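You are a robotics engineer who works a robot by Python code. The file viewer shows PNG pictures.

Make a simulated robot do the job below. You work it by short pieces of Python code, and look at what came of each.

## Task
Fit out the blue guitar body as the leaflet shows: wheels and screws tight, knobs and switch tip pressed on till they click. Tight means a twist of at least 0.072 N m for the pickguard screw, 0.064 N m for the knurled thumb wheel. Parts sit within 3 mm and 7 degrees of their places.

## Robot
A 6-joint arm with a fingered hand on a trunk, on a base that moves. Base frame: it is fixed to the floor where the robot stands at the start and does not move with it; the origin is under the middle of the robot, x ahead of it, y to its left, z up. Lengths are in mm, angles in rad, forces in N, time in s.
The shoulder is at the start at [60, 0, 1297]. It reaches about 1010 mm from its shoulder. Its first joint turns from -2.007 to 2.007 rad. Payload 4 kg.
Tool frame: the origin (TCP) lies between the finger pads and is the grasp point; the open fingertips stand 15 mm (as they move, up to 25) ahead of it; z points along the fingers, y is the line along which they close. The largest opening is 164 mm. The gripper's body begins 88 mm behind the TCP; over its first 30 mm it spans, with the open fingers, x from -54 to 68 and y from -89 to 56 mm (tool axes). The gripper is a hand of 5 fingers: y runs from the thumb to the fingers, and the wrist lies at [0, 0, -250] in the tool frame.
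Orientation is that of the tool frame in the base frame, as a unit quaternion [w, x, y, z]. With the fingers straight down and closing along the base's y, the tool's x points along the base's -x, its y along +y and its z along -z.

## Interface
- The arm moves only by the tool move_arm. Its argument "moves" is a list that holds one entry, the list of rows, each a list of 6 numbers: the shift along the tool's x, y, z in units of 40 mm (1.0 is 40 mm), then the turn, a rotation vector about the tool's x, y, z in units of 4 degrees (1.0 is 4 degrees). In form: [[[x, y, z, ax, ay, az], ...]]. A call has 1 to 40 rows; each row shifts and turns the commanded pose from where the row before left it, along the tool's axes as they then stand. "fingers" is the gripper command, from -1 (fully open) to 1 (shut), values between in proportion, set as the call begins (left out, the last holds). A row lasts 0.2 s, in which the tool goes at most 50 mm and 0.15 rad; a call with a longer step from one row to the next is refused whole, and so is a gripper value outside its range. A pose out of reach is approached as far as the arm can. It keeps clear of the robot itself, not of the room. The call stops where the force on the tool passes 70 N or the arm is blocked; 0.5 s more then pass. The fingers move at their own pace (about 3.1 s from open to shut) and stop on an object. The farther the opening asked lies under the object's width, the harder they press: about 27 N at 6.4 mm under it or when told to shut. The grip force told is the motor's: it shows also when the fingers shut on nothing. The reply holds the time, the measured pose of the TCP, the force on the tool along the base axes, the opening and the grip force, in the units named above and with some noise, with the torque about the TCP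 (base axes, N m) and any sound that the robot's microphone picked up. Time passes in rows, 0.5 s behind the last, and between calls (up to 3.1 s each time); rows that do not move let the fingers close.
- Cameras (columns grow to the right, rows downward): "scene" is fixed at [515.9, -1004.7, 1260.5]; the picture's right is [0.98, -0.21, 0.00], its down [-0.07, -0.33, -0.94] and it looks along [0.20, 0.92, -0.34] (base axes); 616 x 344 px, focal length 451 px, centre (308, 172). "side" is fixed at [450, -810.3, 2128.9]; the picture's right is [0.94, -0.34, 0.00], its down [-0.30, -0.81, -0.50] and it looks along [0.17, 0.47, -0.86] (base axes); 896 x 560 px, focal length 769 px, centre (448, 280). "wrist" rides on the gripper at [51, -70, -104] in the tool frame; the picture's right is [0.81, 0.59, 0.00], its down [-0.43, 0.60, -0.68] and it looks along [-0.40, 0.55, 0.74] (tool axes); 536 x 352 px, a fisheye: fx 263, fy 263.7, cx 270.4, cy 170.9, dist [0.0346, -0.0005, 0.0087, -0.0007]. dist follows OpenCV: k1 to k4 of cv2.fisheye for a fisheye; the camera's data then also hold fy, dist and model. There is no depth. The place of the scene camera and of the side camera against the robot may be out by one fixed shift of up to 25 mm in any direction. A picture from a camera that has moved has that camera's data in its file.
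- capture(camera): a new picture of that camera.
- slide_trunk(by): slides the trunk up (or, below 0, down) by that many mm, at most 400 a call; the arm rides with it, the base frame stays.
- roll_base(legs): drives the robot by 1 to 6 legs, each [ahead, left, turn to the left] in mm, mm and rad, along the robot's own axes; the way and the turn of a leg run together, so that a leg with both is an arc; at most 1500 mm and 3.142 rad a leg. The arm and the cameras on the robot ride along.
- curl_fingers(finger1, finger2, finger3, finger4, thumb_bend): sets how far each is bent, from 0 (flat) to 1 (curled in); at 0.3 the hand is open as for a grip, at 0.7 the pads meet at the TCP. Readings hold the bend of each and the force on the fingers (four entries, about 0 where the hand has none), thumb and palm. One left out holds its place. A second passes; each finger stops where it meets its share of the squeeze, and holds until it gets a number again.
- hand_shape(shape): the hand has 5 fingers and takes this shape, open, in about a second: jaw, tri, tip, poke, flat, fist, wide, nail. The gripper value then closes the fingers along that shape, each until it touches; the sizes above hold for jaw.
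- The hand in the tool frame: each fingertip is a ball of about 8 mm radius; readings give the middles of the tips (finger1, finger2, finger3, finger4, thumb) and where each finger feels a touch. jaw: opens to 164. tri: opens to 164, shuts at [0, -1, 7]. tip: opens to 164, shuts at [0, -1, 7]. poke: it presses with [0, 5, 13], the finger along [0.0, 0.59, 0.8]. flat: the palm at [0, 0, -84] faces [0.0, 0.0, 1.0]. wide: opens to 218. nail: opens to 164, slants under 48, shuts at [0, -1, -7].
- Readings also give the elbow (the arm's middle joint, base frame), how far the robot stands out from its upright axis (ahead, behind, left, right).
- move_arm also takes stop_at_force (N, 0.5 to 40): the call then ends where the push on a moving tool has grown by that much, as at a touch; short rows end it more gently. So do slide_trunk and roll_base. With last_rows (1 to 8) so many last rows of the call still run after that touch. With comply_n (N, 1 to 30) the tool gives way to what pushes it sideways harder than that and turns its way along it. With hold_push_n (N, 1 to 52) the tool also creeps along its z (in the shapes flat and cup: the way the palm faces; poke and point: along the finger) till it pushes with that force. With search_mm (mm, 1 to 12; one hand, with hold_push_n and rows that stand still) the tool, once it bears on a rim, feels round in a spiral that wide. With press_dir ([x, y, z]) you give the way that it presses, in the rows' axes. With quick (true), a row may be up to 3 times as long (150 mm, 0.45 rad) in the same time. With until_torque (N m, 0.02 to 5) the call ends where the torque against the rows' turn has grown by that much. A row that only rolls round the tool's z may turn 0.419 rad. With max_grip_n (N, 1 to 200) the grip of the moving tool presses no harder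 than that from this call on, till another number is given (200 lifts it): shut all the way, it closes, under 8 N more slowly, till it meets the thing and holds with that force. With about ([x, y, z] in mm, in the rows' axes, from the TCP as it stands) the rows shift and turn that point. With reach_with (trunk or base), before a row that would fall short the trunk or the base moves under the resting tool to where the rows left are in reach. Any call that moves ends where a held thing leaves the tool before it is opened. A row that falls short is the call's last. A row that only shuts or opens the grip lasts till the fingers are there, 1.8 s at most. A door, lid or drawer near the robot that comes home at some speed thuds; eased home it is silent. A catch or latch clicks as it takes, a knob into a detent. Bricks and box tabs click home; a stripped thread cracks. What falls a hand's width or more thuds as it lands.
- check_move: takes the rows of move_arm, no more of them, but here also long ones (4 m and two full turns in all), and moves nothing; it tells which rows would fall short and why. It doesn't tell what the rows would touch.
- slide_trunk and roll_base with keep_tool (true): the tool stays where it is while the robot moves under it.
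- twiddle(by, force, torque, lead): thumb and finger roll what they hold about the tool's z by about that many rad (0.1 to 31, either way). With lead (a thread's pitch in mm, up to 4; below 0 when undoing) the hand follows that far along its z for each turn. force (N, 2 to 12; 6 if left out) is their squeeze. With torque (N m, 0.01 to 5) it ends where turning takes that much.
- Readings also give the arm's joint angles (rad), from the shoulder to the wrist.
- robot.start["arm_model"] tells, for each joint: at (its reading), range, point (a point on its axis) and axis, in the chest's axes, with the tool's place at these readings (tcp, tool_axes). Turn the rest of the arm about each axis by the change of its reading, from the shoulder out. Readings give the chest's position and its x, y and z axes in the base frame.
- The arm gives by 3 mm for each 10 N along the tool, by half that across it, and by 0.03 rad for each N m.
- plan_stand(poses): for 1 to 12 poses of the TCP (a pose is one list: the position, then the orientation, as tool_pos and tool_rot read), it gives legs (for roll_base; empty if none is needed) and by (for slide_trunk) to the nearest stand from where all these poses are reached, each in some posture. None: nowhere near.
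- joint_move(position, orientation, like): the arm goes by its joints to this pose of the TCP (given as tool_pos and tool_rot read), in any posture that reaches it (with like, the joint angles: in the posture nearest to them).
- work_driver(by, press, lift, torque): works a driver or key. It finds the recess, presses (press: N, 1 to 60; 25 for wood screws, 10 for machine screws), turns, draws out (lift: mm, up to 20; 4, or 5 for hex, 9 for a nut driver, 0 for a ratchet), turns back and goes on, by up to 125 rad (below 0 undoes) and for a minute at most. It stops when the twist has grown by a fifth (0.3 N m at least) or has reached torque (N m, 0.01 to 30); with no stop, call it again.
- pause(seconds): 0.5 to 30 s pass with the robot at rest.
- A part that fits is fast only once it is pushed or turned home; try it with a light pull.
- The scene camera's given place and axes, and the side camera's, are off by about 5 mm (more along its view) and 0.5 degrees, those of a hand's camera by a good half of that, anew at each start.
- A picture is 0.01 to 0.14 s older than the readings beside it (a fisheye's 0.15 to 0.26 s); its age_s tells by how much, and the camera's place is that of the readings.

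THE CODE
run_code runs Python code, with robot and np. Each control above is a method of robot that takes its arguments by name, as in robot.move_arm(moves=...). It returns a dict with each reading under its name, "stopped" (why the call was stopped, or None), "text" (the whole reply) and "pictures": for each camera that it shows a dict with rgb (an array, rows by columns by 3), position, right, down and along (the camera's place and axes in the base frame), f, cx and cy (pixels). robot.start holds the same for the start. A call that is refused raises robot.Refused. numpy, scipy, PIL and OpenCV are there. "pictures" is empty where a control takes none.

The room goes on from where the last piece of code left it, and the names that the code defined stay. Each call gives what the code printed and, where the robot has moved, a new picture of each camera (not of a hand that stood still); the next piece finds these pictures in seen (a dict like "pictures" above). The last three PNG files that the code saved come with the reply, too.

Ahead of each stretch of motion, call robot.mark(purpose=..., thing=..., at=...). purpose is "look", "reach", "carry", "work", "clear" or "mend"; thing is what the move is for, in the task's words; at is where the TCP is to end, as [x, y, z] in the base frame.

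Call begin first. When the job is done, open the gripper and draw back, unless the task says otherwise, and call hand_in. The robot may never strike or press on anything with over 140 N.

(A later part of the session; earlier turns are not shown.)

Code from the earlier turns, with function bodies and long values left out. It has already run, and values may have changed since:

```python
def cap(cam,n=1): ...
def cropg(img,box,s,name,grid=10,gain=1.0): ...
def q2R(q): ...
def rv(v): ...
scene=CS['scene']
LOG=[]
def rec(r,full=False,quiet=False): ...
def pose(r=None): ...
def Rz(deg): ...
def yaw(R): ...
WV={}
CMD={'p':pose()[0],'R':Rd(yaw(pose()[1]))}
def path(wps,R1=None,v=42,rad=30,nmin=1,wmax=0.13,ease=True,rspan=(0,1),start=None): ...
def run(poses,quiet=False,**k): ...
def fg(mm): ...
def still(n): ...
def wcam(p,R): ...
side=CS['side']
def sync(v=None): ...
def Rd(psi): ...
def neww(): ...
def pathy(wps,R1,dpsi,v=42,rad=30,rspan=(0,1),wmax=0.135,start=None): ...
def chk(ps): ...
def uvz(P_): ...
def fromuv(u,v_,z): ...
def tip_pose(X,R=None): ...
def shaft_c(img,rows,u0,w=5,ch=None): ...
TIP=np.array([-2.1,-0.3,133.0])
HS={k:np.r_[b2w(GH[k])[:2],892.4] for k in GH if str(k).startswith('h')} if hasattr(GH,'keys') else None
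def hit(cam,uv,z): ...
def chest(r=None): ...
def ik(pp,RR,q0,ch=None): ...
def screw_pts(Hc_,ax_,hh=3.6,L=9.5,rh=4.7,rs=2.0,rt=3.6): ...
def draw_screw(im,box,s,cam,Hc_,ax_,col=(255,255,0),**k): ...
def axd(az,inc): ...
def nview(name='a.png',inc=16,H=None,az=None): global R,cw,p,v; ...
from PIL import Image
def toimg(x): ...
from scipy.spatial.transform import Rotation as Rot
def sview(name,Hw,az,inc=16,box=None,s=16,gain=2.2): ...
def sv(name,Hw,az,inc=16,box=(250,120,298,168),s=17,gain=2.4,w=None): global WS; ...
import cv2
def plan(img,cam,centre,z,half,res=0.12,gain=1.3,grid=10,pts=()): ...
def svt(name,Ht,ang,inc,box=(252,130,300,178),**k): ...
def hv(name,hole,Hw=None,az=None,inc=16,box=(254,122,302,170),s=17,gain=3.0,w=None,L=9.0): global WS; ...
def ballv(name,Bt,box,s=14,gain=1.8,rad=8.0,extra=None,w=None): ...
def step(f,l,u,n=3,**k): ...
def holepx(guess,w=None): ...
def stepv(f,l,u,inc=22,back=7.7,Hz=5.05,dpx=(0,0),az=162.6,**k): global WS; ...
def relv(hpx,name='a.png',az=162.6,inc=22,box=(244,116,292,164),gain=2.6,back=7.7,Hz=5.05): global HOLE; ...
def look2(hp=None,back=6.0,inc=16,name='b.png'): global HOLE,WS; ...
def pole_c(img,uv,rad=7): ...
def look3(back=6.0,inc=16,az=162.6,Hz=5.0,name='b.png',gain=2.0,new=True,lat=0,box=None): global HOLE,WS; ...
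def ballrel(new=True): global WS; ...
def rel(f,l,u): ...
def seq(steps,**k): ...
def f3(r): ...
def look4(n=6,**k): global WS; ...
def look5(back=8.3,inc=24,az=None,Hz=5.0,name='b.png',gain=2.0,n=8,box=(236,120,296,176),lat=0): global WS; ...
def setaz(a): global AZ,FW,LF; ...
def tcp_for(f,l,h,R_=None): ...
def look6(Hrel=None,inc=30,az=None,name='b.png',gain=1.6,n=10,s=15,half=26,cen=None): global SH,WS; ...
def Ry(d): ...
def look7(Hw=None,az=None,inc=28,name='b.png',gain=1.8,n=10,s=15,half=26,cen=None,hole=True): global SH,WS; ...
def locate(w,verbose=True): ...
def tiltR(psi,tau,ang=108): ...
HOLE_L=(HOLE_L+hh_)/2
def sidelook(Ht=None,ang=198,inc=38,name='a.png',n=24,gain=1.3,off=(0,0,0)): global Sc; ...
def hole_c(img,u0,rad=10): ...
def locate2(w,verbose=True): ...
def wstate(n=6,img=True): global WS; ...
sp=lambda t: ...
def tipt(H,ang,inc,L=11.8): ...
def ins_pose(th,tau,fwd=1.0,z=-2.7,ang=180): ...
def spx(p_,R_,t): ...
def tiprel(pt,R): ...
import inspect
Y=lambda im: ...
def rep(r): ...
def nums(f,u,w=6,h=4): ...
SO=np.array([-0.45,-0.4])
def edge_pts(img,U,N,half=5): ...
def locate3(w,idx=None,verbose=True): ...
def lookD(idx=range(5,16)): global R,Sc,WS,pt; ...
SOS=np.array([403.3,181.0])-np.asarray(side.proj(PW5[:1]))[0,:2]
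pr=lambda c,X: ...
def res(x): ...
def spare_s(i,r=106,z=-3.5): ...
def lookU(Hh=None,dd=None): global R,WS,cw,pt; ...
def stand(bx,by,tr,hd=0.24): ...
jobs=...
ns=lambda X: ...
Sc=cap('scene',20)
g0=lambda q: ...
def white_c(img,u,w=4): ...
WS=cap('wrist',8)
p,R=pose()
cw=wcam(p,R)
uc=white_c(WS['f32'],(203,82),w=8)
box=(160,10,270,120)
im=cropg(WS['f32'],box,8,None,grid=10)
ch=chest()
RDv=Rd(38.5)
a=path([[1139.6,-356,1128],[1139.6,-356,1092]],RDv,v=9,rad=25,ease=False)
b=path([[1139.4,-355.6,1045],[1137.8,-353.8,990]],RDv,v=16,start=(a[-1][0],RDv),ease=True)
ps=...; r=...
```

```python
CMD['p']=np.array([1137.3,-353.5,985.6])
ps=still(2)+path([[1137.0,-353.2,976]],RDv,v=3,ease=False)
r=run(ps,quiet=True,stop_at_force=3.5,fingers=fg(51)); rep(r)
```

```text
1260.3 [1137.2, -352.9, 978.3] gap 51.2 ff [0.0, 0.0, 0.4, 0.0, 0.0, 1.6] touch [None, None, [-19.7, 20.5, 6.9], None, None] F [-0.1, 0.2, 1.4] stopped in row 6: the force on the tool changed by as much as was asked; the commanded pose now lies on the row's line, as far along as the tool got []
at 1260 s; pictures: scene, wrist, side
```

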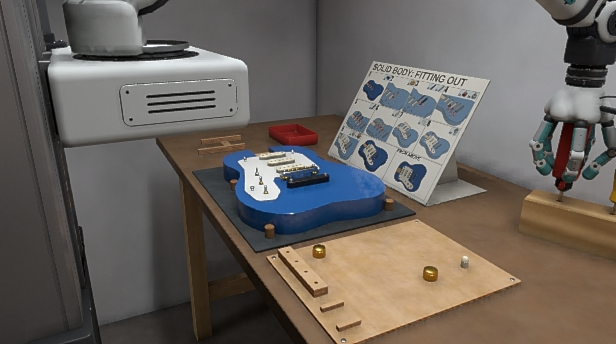

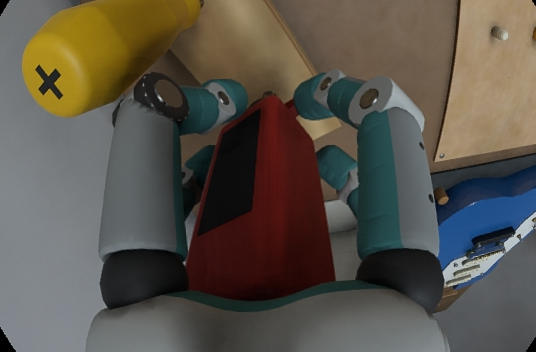

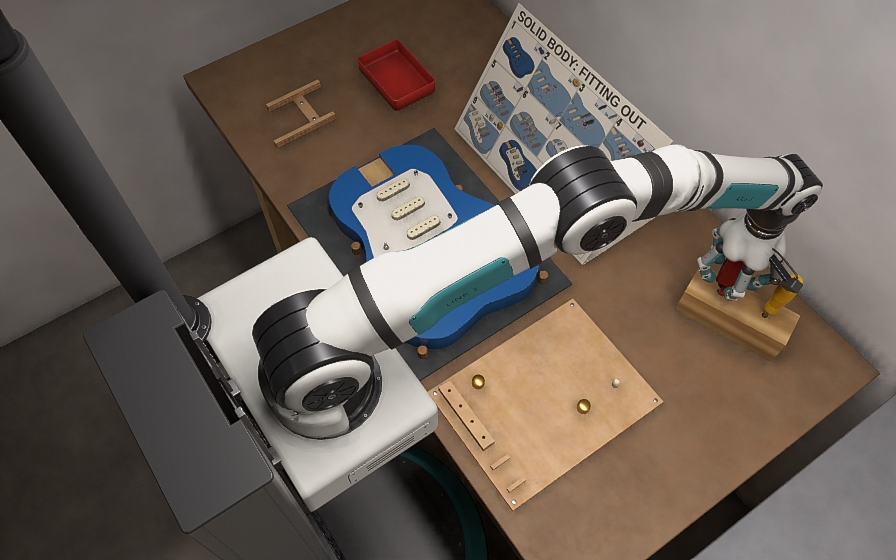

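```python
CMD['p']=np.array([1137.0,-353.2,978.0])
r=run(still(4),quiet=True,fingers=1,max_grip_n=200); rep(r); print(r['fingertips'])
robot.mark(purpose='carry',thing='red electric driver',at=[743,-23,1052])
WS=cap('wrist',6); cropg(WS['f32'],(220,40,320,140),8,'a.png',grid=10,gain=1.3)
print(TIP)
```

```text
1262.5 [1137.4, -353.0, 976.9] gap 42.1 ff [22.1, 20.5, 18.4, 23.2, 26.0, 8.2] touch [[19.1, -7.1, 6.9], [15.2, 18.9, 6.2], [-15.8, 19.5, 5.0], [-22.9, -7.6, 6.4], [-0.4, -23.0, 5.6]] F [0.3, 0.5, 1.2] None []
[[24.8, -6.8, 6.1], [14.8, 23.9, 5.4], [-15.3, 25.1, 4.6], [-28.7, -8.6, 5.8], [-0.1, -27.3, 5.8]]
[ -2.1  -0.3 133. ]
at 1262 s; pictures: scene, wrist, side, a.png
```

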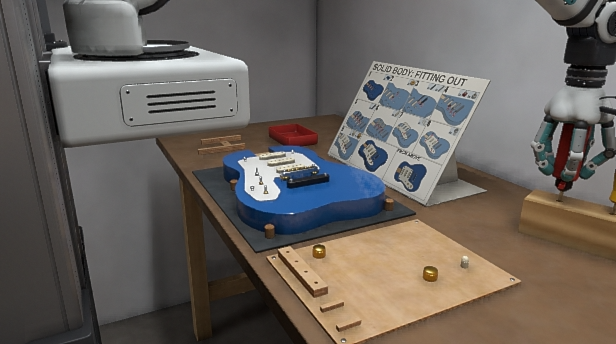

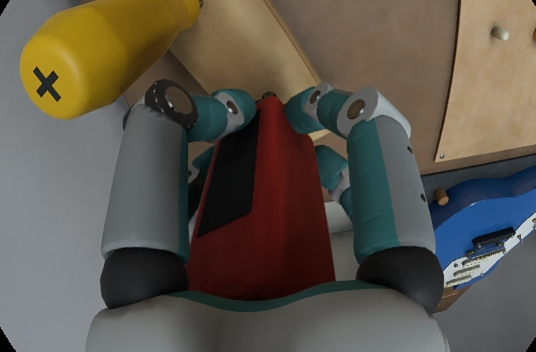

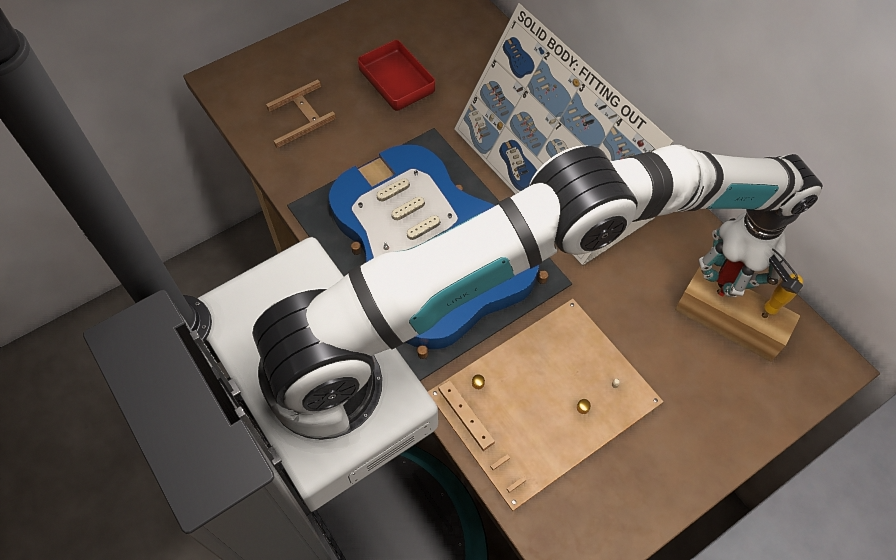

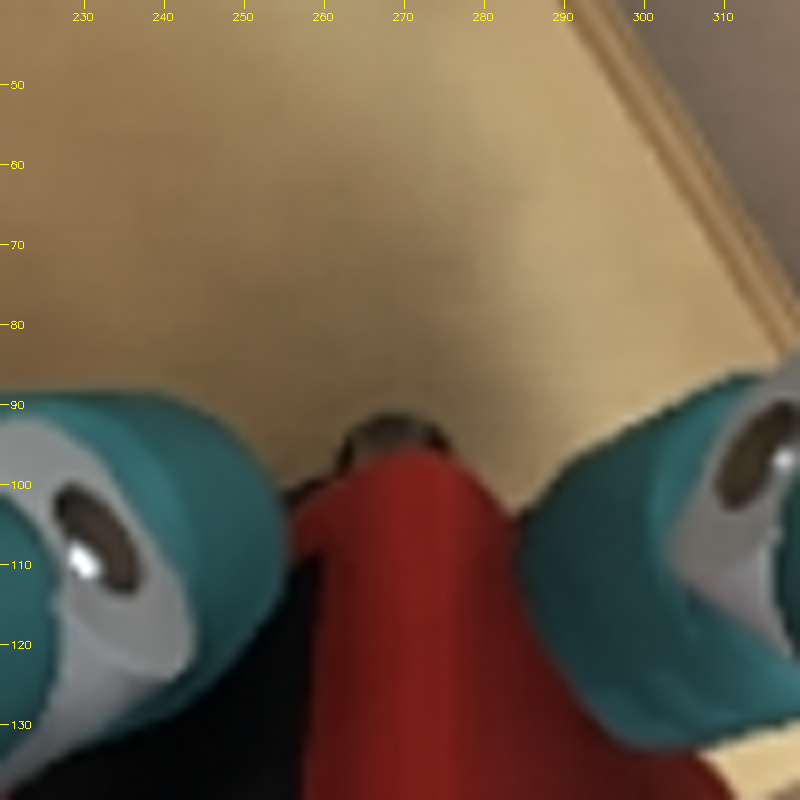

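```python
RD=Rd(-55); HSv={k:np.array(v,float) for k,v in HS.items()}; HSv['h2']=HOLE_L.copy()
tgt=tip_pose(np.r_[HSv['h3'][:2],920.0])
p0=CMD['p'].copy()
a=path([p0+[0,0,62]],RDv,v=16,ease=False,nmin=5)
a=[(p0+[0,0,z],RDv) for z in (4,13,26,42,58,74)]
b=pathy([p0+[0,0,100],[900,-315,1078],[tgt[0]+8,tgt[1]-30,1072],tgt],RD,-93.5,v=40,rad=45,rspan=(0.2,0.9),start=(a[-1][0],RDv))
ps=a+b; print(len(ps)); chk(ps)
print([tuple(np.round(x[0]).astype(int)) for x in ps])
r=run(ps+[ps[-1]],quiet=True); rep(r); print(r['joint angles'])
def lookS(h,ztop=901.5,name='a.png'):
    global WS,Sc,p,R,cw
    WS=cap('wrist',10); Sc=cap('scene',30); p,R=pose(); cw=wcam(p,R); T=p+R@TIP; Hh=np.r_[HSv[h][:2],ztop]
    print('tip (model)',np.round(T-Hh,2),'wrist px tip',np.round(pr(cw,T),2),'head',np.round(pr(cw,Hh),2),'scene px tip',np.round(pr(scene,T)+SO,2),'head',np.round(pr(scene,Hh)+SO,2))
    u=pr(cw,T); box=(int(u[0])-14,int(u[1])-18,int(u[0])+14,int(u[1])+14); A=cropg(WS['f32'],box,24,None,grid=2,gain=1.2)
    u=pr(scene,Hh); box=(int(u[0])-10,int(u[1])-17,int(u[0])+10,int(u[1])+7); B=cropg(Sc['f32'],box,32,None,grid=2,gain=1.1)
    Image.fromarray(np.hstack([A,B])).save(name)
lookS('h3')
```

```text
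24
every row is in reach
fingertips at the last pose, as now bent (base frame): [[722.0, -5.0, 1047.0], [753.0, 5.0, 1047.0], [772.0, -20.0, 1048.0], [752.0, -48.0, 1047.0], [720.0, -36.0, 1047.0]]
[(np.int64(1137), np.int64(-353), np.int64(982)), (np.int64(1137), np.int64(-353), np.int64(991)), (np.int64(1137), np.int64(-353), np.int64(1004)), (np.int64(1137), np.int64(-353), np.int64(1020)), (np.int64(1137), np.int64(-353), np.int64(1036)), (np.int64(1137), np.int64(-353), np.int64(1052)), (np.int64(1137), np.int64(-353), np.int64(1061)), (np.int64(1118), np.int64(-350), np.int64(1076)), (np.int64(1081), np.int64(-344), np.int64(1078)), (np.int64(1044), np.int64(-338), np.int64(1078)), (np.int64(1007), np.int64(-332), np.int64(1078)), (np.int64(970), np.int64(-326), np.int64(1078)), (np.int64(933), np.int64(-320), np.int64(1078)), (np.int64(900), np.int64(-303), np.int64(1078)), (np.int64(877), np.int64(-274), np.int64(1077)), (np.int64(858), np.int64(-242), np.int64(1076)), (np.int64(840), np.int64(-209), np.int64(1076)), (np.int64(822), np.int64(-177), np.int64(1075)), (np.int64(803), np.int64(-144), np.int64(1074)), (np.int64(785), np.int64(-112), np.int64(1073)), (np.int64(766), np.int64(-79), np.int64(1072)), (np.int64(750), np.int64(-46), np.int64(1067)), (np.int64(744), np.int64(-27), np.int64(1057)), (np.int64(742), np.int64(-21), np.int64(1053))]
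1267.7 [741.6, -22.5, 1053.0] gap 42.4 ff [23.8, 22.4, 18.5, 25.6, 29.3, 5.8] touch [[18.9, -5.7, 5.6], [15.4, 17.4, 5.8], [-16.4, 19.1, 4.3], [-22.5, -9.1, 6.3], [0.8, -24.9, 5.7]] F [0.6, 0.1, -3.3] None []
[-0.628, 0.497, 0.0, 1.943, 0.0, 0.7, 0.274]
tip (model) [-0.69 -1.36 18.5 ] wrist px tip [268.45  67.07] head [269.93  61.46] scene px tip [312.66 156.13] head [312.76 163.39]
at 1268 s; pictures: scene, wrist, side, a.png
```

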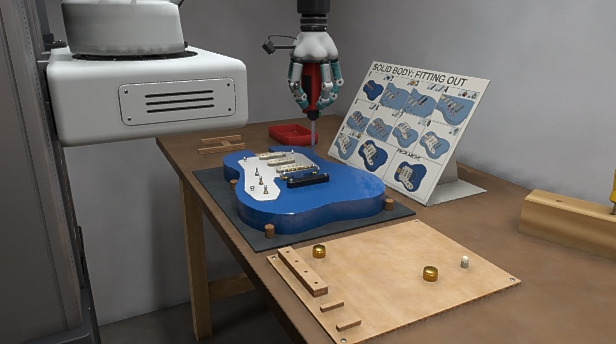

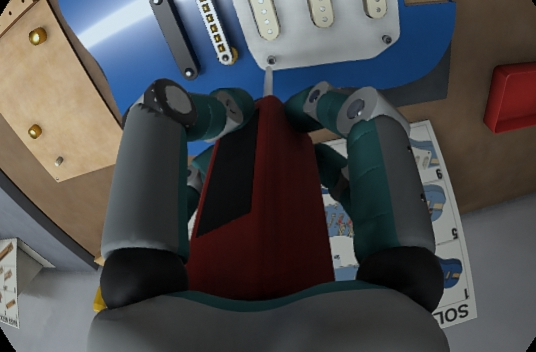

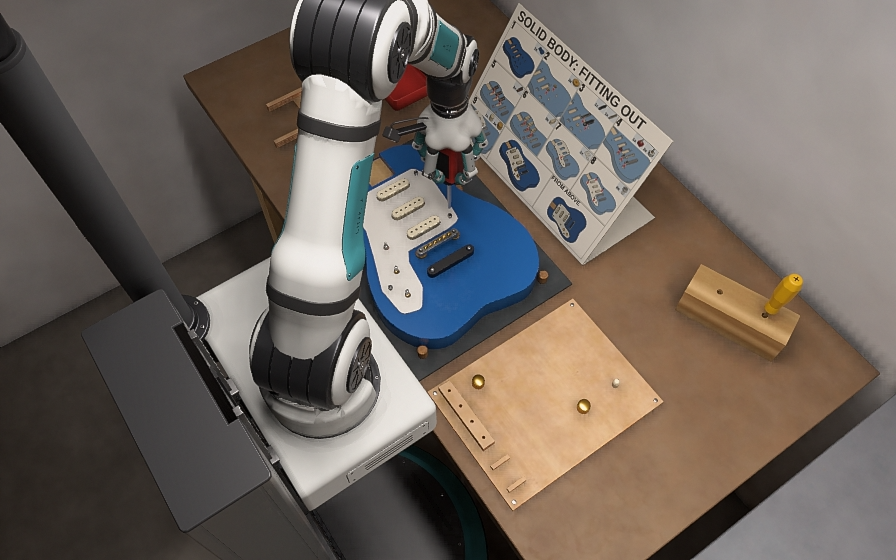

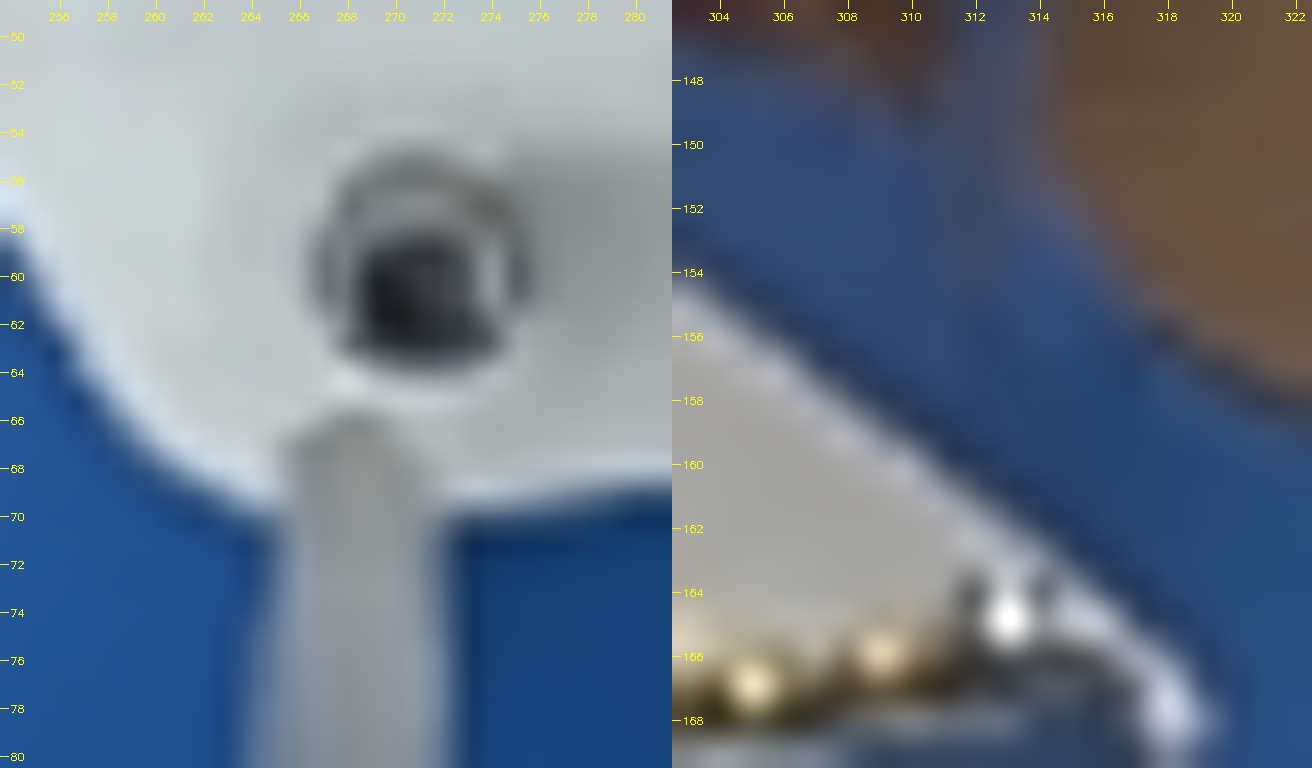

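```python
T=p+R@TIP
for z in (900.5,901.5): print(z,'head-tip',np.round(hit(cw,np.array([271.0,60.4]),z)-T,2))
Sd=cap('side',20); u=pr(side,np.r_[HSv['h3'][:2],901]); print(pr(side,T)+SOS,u+SOS)
cropg(Sd['f32'],(int(u[0])-12,int(u[1])-24,int(u[0])+12,int(u[1])+8),26,'a.png',grid=2)
print(shaft_c(Sd['f32'],range(int(u[1])-20,int(u[1])-7,2),int(u[0]),4))
print(shaft_c(Sc['f32'],range(126,150,3),313,4))
print([np.round(pr(scene,p+R@np.array([TIP[0],TIP[1],z]))+SO,2) for z in (70,90,110)])
print([np.round(pr(side,p+R@np.array([TIP[0],TIP[1],z]))+SOS,2) for z in (90,110,125)])
```

```text
900.5 head-tip [ -0.1    2.46 -19.5 ]
901.5 head-tip [ -0.44   2.47 -18.5 ]
[448.8 209.4] [448.86 214.49]
[[195.   448.69   3.95]
 [197.   448.63   4.08]
 [199.   448.12   5.12]
 [201.   449.21   2.95]
 [203.   449.05   2.87]
 [205.   449.01   2.94]
 [207.   449.43   3.83]]
[[126.   312.48   3.01]
 [129.   312.48   2.9 ]
 [132.   312.35   3.18]
 [135.   312.53   3.49]
 [138.   312.75   3.06]
 [141.   312.69   3.23]
 [144.   312.33   2.52]
 [147.   312.77   2.98]]
[array([312.83, 130.04]), array([312.78, 138.44]), array([312.72, 146.73])]
[array([448.89, 195.92]), array([448.85, 202.28]), array([448.82, 206.95])]
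at 1268 s; pictures: a.png
```

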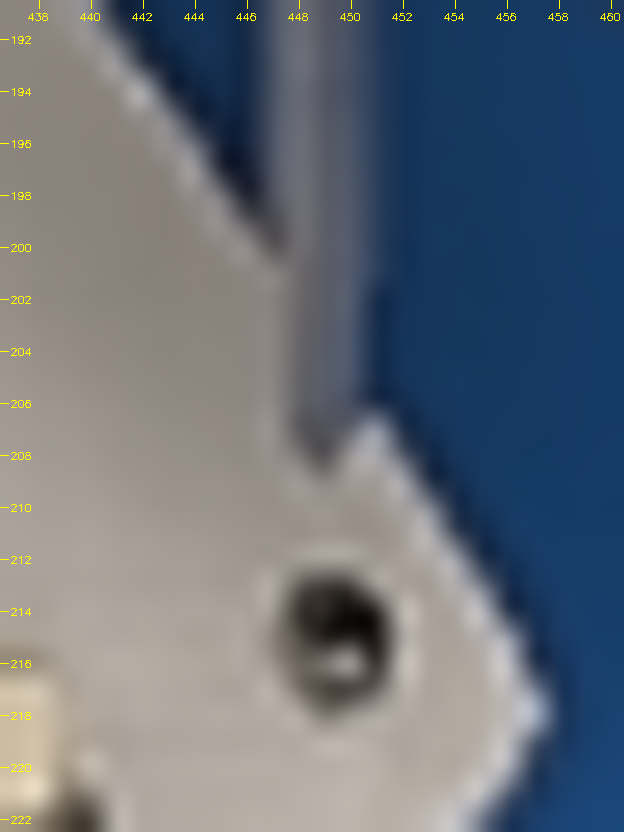

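```python
robot.mark(purpose='reach',thing='pickguard screw (by the bridge)',at=[743,-20,1041])
p0=CMD['p'].copy()
ps=path([p0+[1.6,2.4,-12.5]],None,v=4)
r=run(ps+[ps[-1]],quiet=True); rep(r)
def lookS(h,ztop=901.0,name='a.png'):
    global WS,Sc,Sd,p,R,cw,T
    WS=cap('wrist',10); Sc=cap('scene',30); Sd=cap('side',15); p,R=pose(); cw=wcam(p,R); T=p+R@TIP; Hh=np.r_[HSv[h][:2],ztop]
    print('tip (model)',np.round(T-Hh,2),'| wrist px tip',np.round(pr(cw,T),2),'head',np.round(pr(cw,Hh),2),'| scene tip',np.round(pr(scene,T)+SO,2),'head',np.round(pr(scene,Hh)+SO,2),'| side tip',np.round(pr(side,T)+SOS,2),'head',np.round(pr(side,Hh)+SOS,2))
    u=pr(cw,T); box=(int(u[0])-11,int(u[1])-18,int(u[0])+11,int(u[1])+14); A=cropg(WS['f32'],box,24,None,grid=2,gain=1.2)
    u=pr(scene,Hh); box=(int(u[0])-8,int(u[1])-17,int(u[0])+8,int(u[1])+7); B=cropg(Sc['f32'],box,32,None,grid=2,gain=1.1)
    u=pr(side,Hh); box=(int(u[0])-8,int(u[1])-17,int(u[0])+8,int(u[1])+7); C=cropg(Sd['f32'],box,32,None,grid=2,gain=1.1)
    Image.fromarray(np.hstack([A,B,C])).save(name)
lookS('h3')
```

```text
1269.2 [742.8, -18.9, 1039.4] gap 42.4 ff [24.8, 22.2, 18.6, 26.4, 29.6, 5.3] touch [[19.8, -7.1, 6.0], [16.0, 18.4, 6.1], [-16.5, 19.5, 5.2], [-23.5, -8.6, 5.6], [-0.3, -24.0, 6.0]] F [0.1, 0.3, -4.1] None []
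tip (model) [0.51 2.24 5.4 ] | wrist px tip [268.45  67.07] head [266.15  64.73] | scene tip [312.77 161.11] head [312.76 163.59] | side tip [448.72 211.89] head [448.86 214.49]
at 1269 s; pictures: scene, wrist, side, a.png
```

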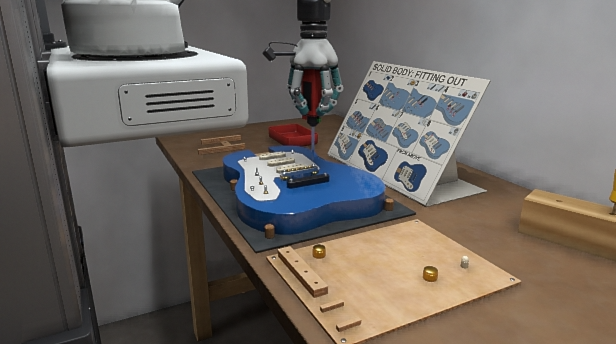

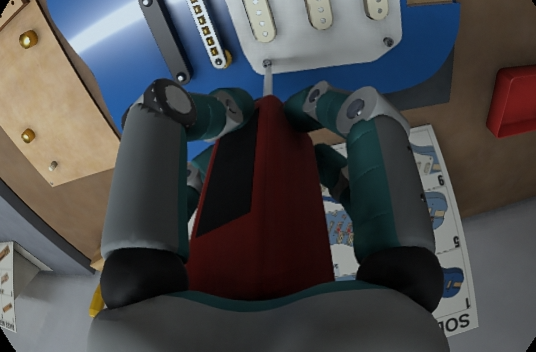

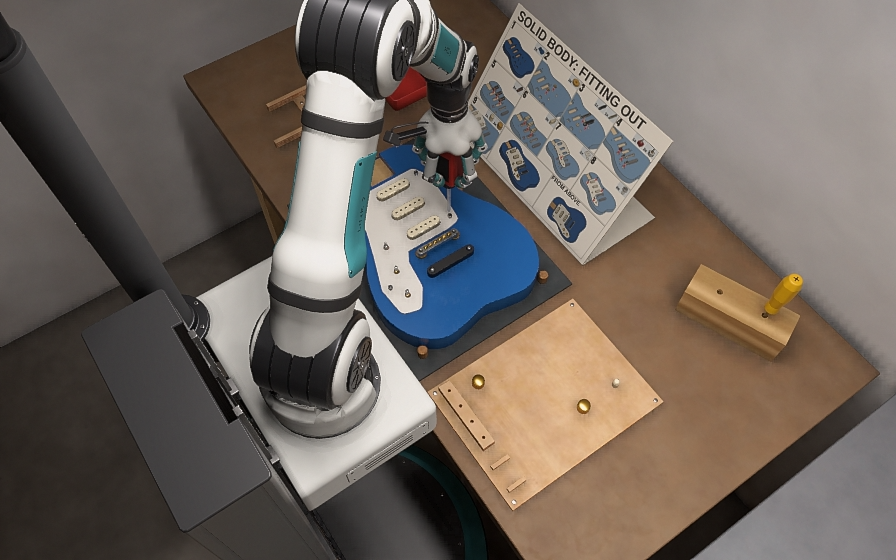

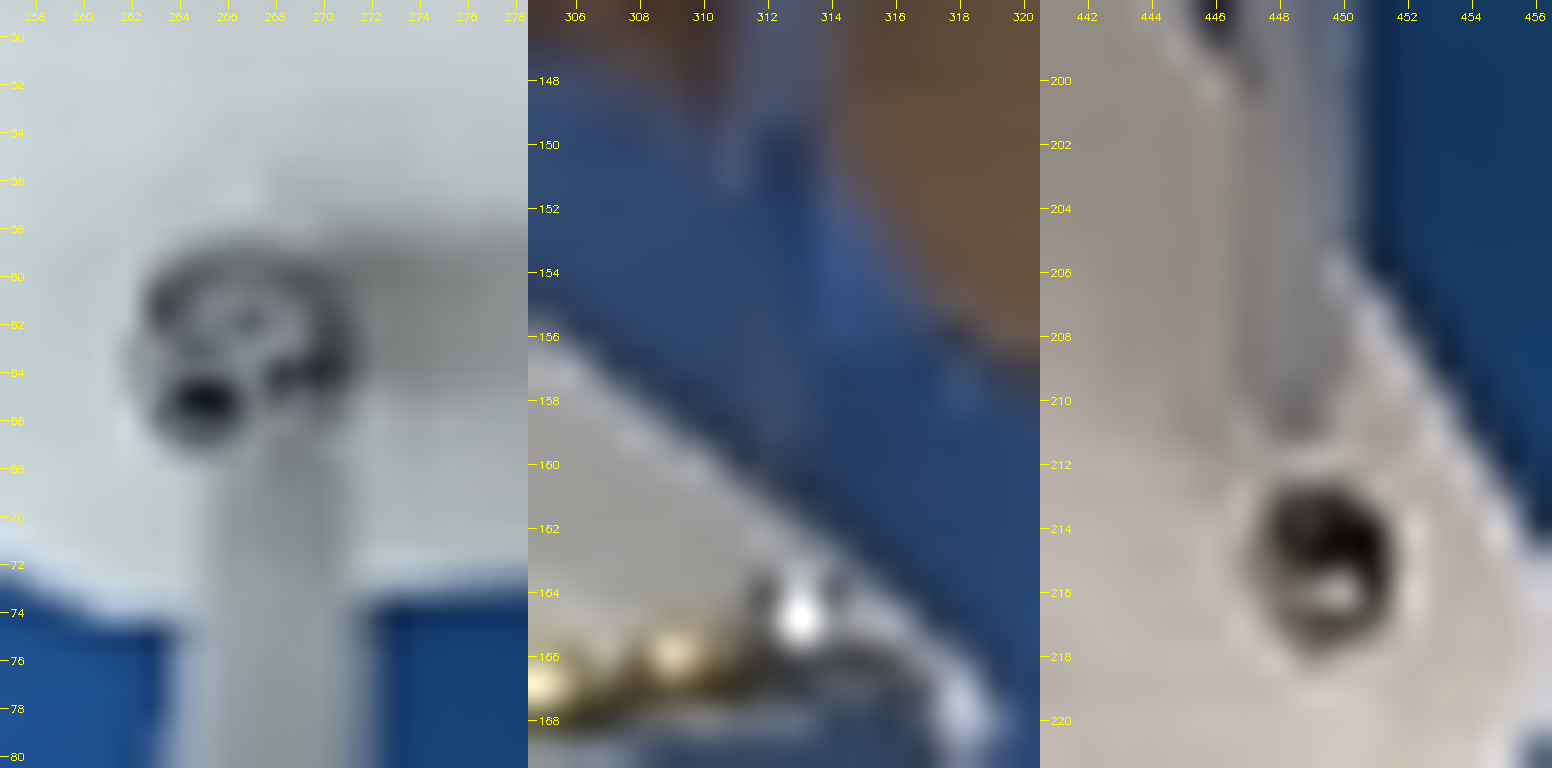

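```python
p0=CMD['p'].copy()
ps=[(p0+np.array([1.5,-1.6,0])*k/2,CMD['R']) for k in (1,2)]
r=run(ps+[ps[-1]],quiet=True); rep(r); lookS('h3')
```

```text
1270.3 [745.8, -19.3, 1039.5] gap 42.4 ff [24.7, 22.3, 18.6, 26.4, 29.8, 5.2] touch [[19.1, -7.2, 6.0], [15.8, 18.3, 6.0], [-16.6, 19.2, 5.2], [-23.3, -9.4, 6.2], [0.5, -24.2, 6.1]] F [-0.6, 0.3, -1.9] None []
tip (model) [3.63 2.07 5.5 ] | wrist px tip [268.45  67.07] head [266.23  61.66] | scene tip [314.07 161.01] head [312.76 163.59] | side tip [450.28 211.46] head [448.86 214.49]
at 1270 s; pictures: scene, wrist, side, a.png
```

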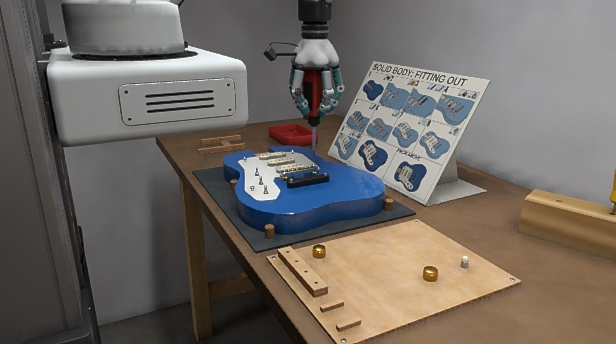

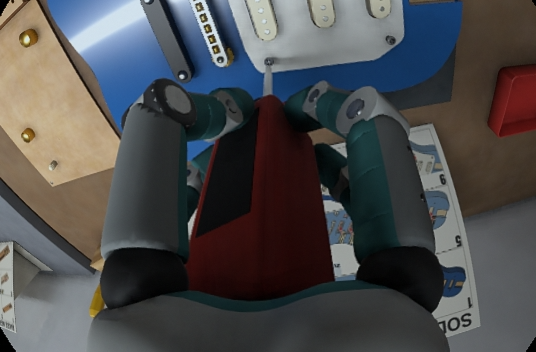

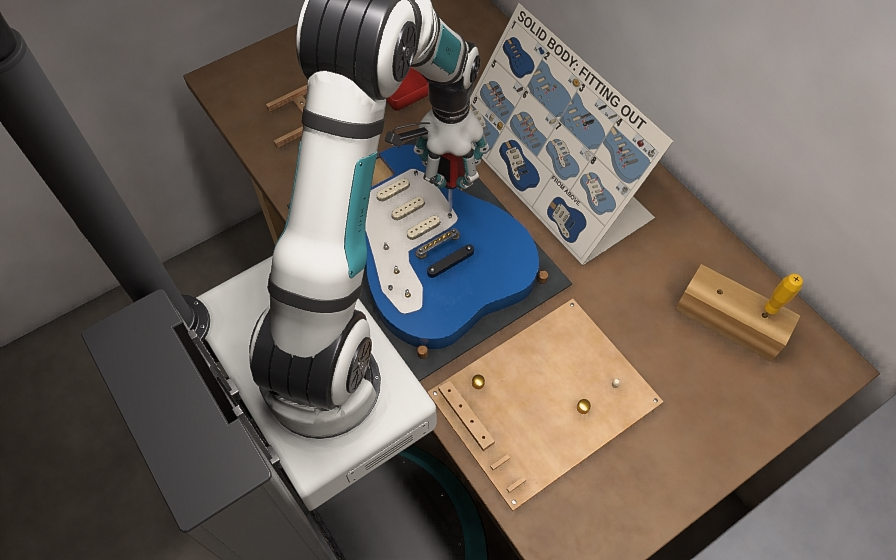

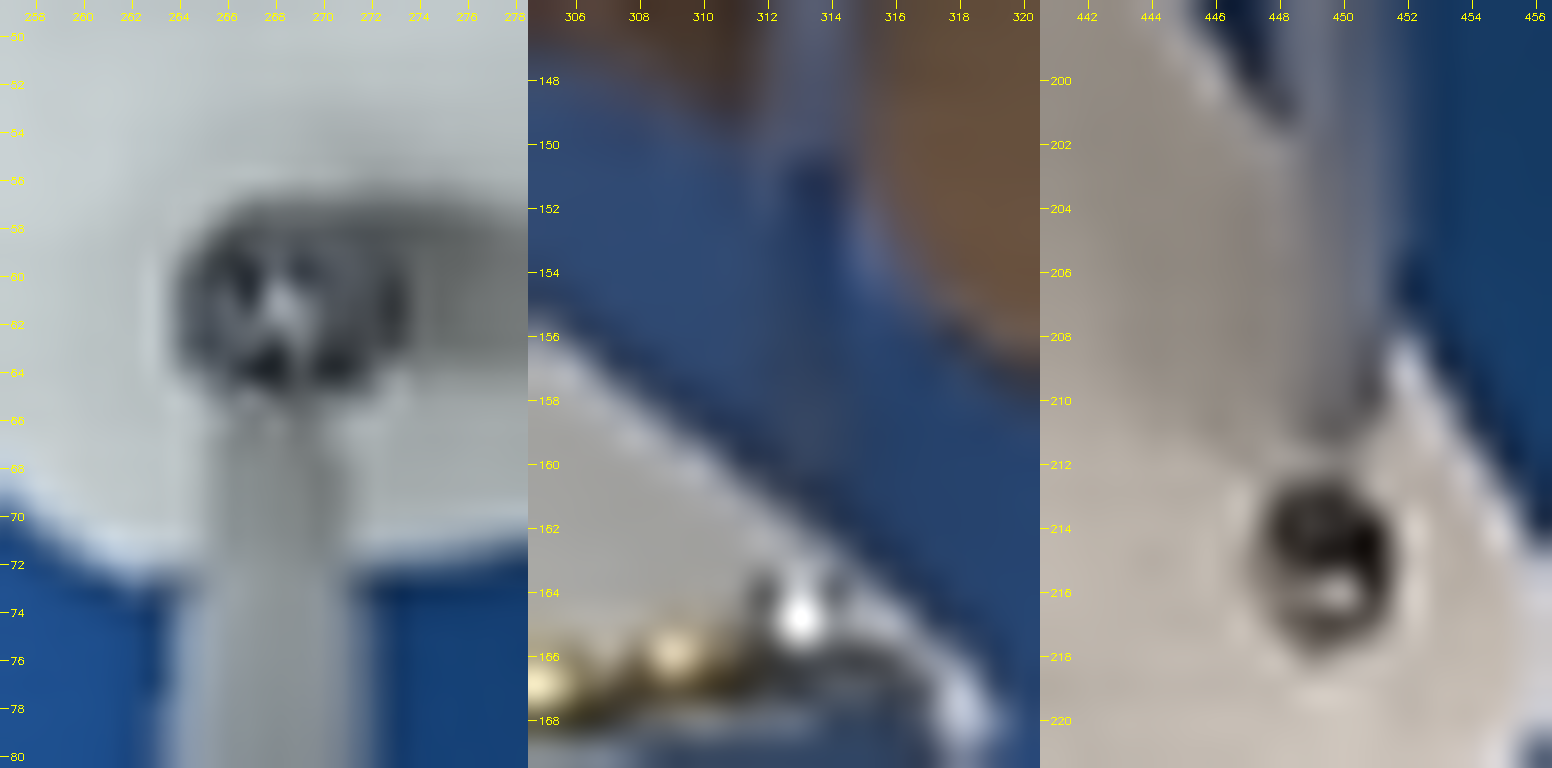

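```python
robot.mark(purpose='work',thing='pickguard screw (by the bridge)',at=[744,-21,1028])
r=rec(robot.work_driver(by=80,press=18,lift=5,torque=0.11),quiet=True); print(r['text'])
sync(); lookS('h3',ztop=897)
```

```text
t: 1326.8
tool_pos: [748.0, 2.6, 1024.9]
tool_rot: [-0.012, 0.462, 0.885, -0.057]
wrist_force: [-0.1, 0.8, -3.1]
wrist_torque: [-0.01, 0.0, 0.02]
finger_gap: 42.2
finger_force: 27.1
shape: jaw
bend: [0.63, 0.62, 0.62, 0.6, 0.6]
finger forces: [23.8, 20.2, 19.2, 24.9, 26.4, 7.1]
fingertips: [[24.3, -5.5, 6.4], [11.5, 22.5, 5.1], [-12.0, 24.2, 3.9], [-27.1, -8.1, 5.6], [-0.6, -29.0, 5.3]]
touch: [[19.4, -6.0, 5.6], [11.3, 19.2, 5.0], [-12.4, 18.8, 4.1], [-23.0, -7.1, 6.2], [-0.1, -23.4, 6.0]]
joint angles: [-0.648, 0.663, 0.0, 1.751, 0.002, 0.84, 0.295]
elbow: [581.2, -215.1, 1549.8]
trunk travel left (down, up): [-825.0, 165.0]
robot x, y, heading: [371.9, -423.2, 0.259]
stands out: [559.0, 335.0, 392.0, 317.0]
chest position: [372.3, -420.4, 1296.6]
chest axes: [[0.9668, 0.2554, -0.0015], [-0.2554, 0.9668, -0.0023], [0.0009, 0.0026, 1.0]]
turned: 0.0
stopped: it turns freely and follows no thread
tip (model) [-4.12 11.79 -4.1 ] | wrist px tip [268.45  67.07] head [255.7   72.44] | scene tip [309.95 165.35] head [312.75 165.19] | side tip [444.73 212.76] head [448.85 215.68]
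at 1327 s; pictures: scene, wrist, side, a.png
```

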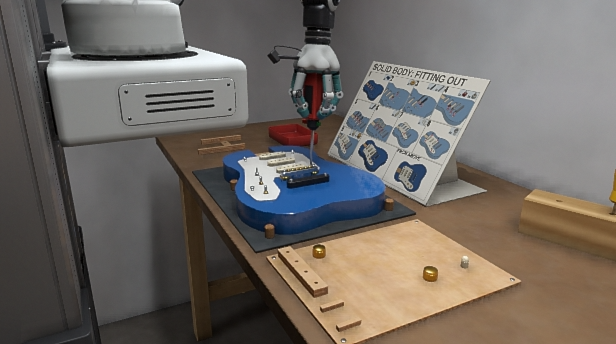

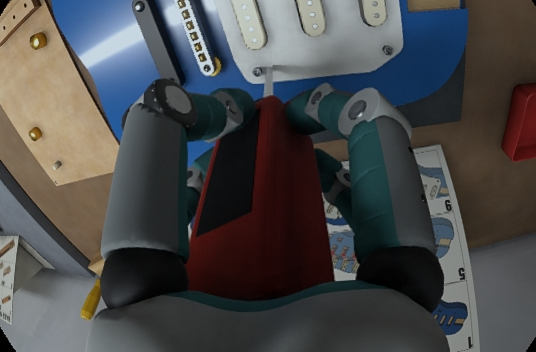

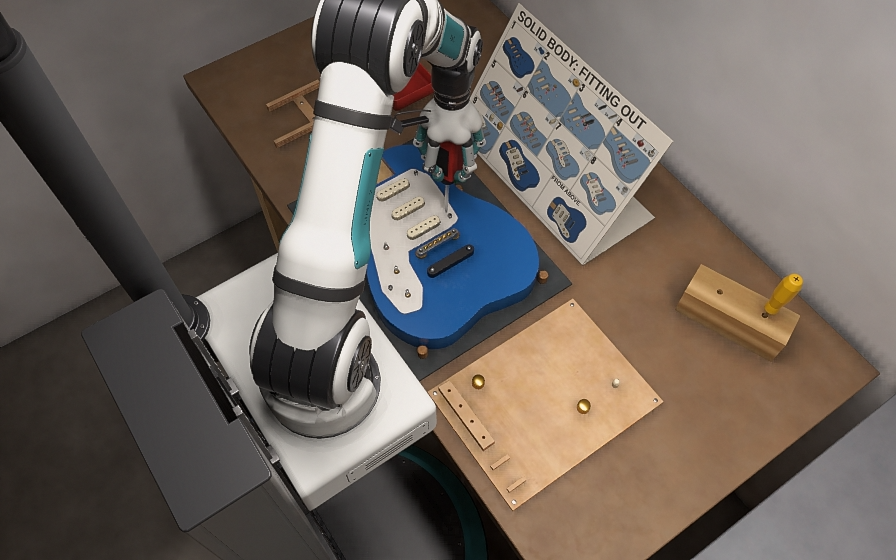

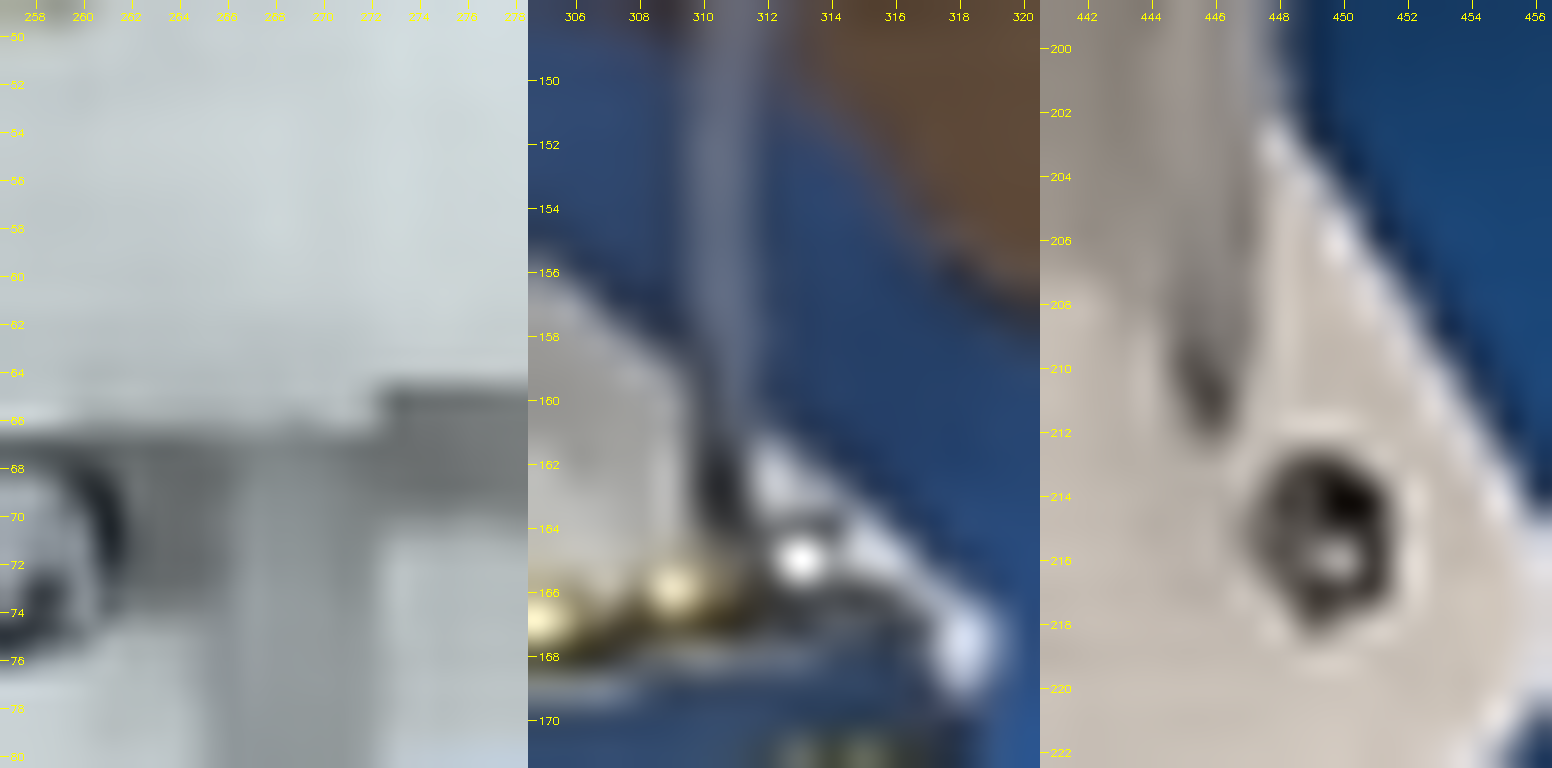

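```python
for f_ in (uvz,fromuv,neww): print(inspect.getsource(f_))
print(type(WV),len(WV),list(WV.keys())[:10],list(WV.keys())[-5:])
print([ (l['t'],l['stopped']) for l in LOG if l.get('stopped') and ('bit' in l['stopped'] or 'turn' in l['stopped'] or 'recess' in l['stopped'])])
print([k for k in r.keys()])
Sd=cap('side',20); Sc=cap('scene',30)
cropg(Sd['f32'],(560,150,660,250),9,'a.png',grid=0)
```

```text
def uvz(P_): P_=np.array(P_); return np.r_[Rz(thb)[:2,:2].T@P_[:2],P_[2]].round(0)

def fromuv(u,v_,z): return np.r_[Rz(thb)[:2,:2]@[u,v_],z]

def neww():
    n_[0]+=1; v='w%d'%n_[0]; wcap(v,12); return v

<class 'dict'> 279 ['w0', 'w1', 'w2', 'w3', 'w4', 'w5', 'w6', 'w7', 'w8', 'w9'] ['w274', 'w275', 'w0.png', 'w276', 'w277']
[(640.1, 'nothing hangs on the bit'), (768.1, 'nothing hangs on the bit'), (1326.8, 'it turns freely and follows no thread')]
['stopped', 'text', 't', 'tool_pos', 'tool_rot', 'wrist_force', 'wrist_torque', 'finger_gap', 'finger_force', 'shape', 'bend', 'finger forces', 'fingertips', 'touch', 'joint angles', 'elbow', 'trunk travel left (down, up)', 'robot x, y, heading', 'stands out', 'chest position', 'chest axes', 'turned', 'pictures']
at 1327 s; pictures: a.png
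```

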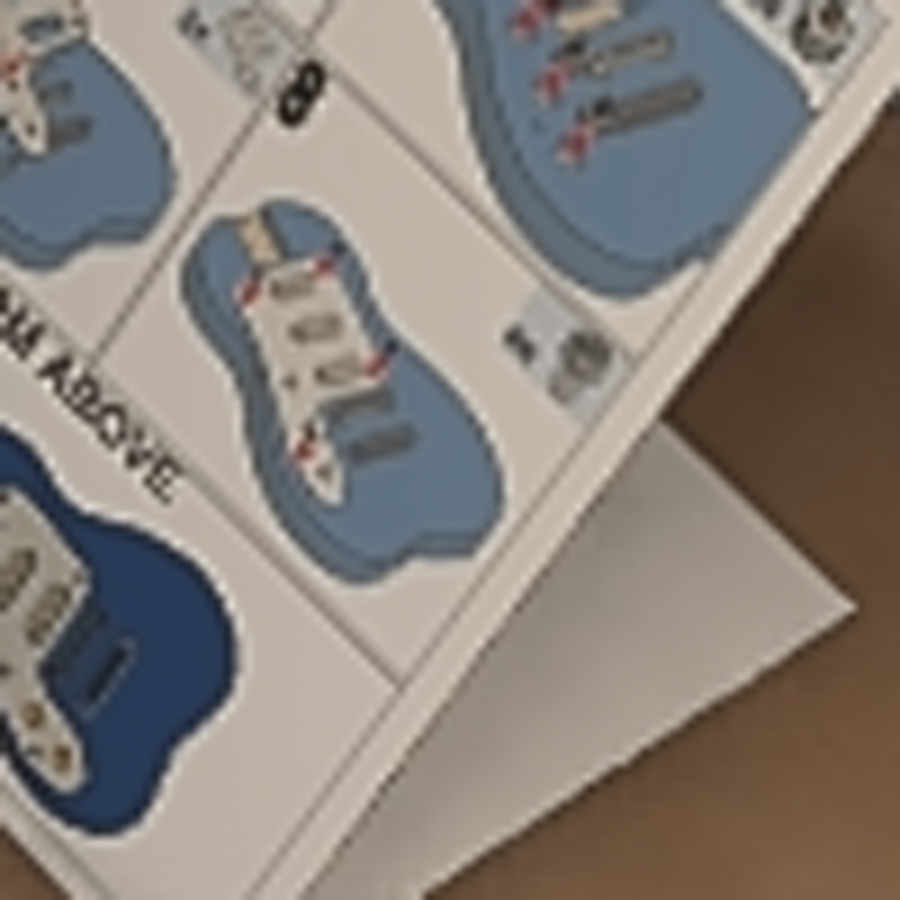

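```python
for l in LOG:
    if 546<l['t']<770:
        Rr=q2R(l['tool_rot']); Tt=np.array(l['tool_pos'])+Rr@TIP
        print(l['t'],np.round(Tt,1),'lean',round(np.degrees(np.arccos(-Rr[2,2])),1),'psi',round(yaw(Rr)),'F',l['wrist_force'],'M',l.get('wrist_torque'),(l['stopped'] or '')[:50],[x for x in l['text'].split('\n') if any(w in x for w in ('sound','hear','turned','went'))])
```

```text
546.2 [ 622.7 -343.3  871.7] lean 1.0 psi 36 F [0.4, 0.3, -3.7] M [0.0, 0.01, -0.03]  []
547.3 [ 622.7 -341.6  869.4] lean 1.0 psi 36 F [0.4, -0.7, -2.8] M [-0.02, 0.01, 0.02]  []
640.1 [ 627.2 -342.3  898. ] lean 2.4 psi 22 F [0.6, -0.3, -2.6] M [0.02, 0.03, 0.02] nothing hangs on the bit ['turned: 0.0']
644.2 [ 624.1 -342.8  869.2] lean 0.2 psi -55 F [0.0, -0.6, -3.0] M [-0.01, -0.02, 0.0]  []
646.6 [ 624.7 -343.2  860.7] lean 0.1 psi -55 F [0.3, 0.3, -3.3] M [0.06, 0.0, 0.0] stopped in row 10: the force on the tool changed b []
648.1 [ 622.8 -343.3  859.4] lean 0.3 psi -55 F [0.1, -0.7, 2.6] M [-0.08, -0.04, 0.04]  []
657.6 [ 624.3 -342.6  890.4] lean 0.2 psi -55 F [0.4, 0.1, -3.3] M [0.03, 0.0, 0.01]  []
661.5 [ 625.7 -345.8  889.9] lean 0.2 psi -55 F [0.3, -0.5, -3.3] M [-0.01, 0.01, -0.01]  []
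663.8 [ 625.8 -342.1  866.4] lean 0.3 psi -55 F [0.0, 0.1, -3.5] M [0.02, -0.04, -0.01]  []
665.3 [ 623.8 -340.   861.6] lean 0.3 psi -55 F [-0.5, -1.3, -2.7] M [0.0, 0.0, 0.02] stopped in row 5: the force on the tool changed by []
668.1 [ 624.9 -342.   858.8] lean 0.5 psi -10 F [-0.2, 0.2, 3.3] M [-0.03, 0.0, 0.0]  []
677.8 [ 624.4 -342.6  859.1] lean 0.3 psi 35 F [0.5, 0.1, 3.6] M [0.0, 0.03, 0.04]  []
684.7 [ 623.3 -341.8  865. ] lean 0.3 psi 35 F [-0.4, -0.3, -4.2] M [0.02, -0.03, -0.01]  []
686.8 [ 622.2 -342.   859.6] lean 0.1 psi 35 F [-0.3, 0.3, -3.1] M [0.08, 0.02, 0.02] stopped in row 8: the force on the tool changed by []
688.4 [ 625.5 -343.6  857.8] lean 0.4 psi 35 F [-0.5, 1.1, 10.0] M [0.02, -0.01, 0.04]  []
700.6 [ 623.3 -344.3  865.6] lean 0.2 psi 35 F [-0.6, 0.0, -2.8] M [0.02, 0.01, 0.02]  []
703.8 [ 626.5 -340.3  868.4] lean 0.1 psi -55 F [0.2, 0.2, -2.5] M [0.02, 0.01, -0.02]  []
704.9 [ 624.6 -343.6  866.7] lean 0.0 psi -55 F [-0.5, 0.0, -2.5] M [0.03, 0.03, -0.01]  []
768.1 [ 625.2 -345.8  901.7] lean 2.1 psi -121 F [-0.1, 0.2, -3.2] M [-0.01, 0.0, -0.02] nothing hangs on the bit ['turned: 0.0']
at 1327 s; pictures: none, as the robot has not moved
```

```python
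robot.mark(purpose='mend',thing='pickguard screw (by the bridge)',at=[744,-21,1041])
p,R=pose(); T=p+R@TIP
Tg=np.array([744.3,-21.3,908.5])
w=Rot.from_matrix(RD@R.T).as_rotvec()
tp=path([T+[0,0,17],Tg],None,v=4,rad=5,start=(T,R))
n=len(tp); ps=[]
for i,(x,_) in enumerate(tp):
    g=np.clip((i+1-2)/(n-3),0,1); Ri=rv(w*g)@R; ps.append((x-Ri@TIP,Ri))
r=run(ps+[ps[-1]],quiet=True); rep(r); print(n); lookS('h3')
```

```text
1329.1 [744.8, -18.0, 1040.0] gap 42.2 ff [23.6, 20.1, 19.1, 24.8, 26.5, 7.0] touch [[18.8, -6.6, 6.4], [10.2, 19.6, 4.8], [-12.0, 18.5, 4.9], [-22.6, -6.7, 6.5], [-0.5, -23.1, 6.6]] F [0.3, -0.3, -4.4] None []
9
tip (model) [2.14 2.43 6.01] | wrist px tip [268.45  67.07] head [265.95  62.97] | scene tip [313.43 160.8 ] head [312.76 163.59] | side tip [449.48 211.39] head [448.86 214.49]
at 1329 s; pictures: scene, wrist, side, a.png
```

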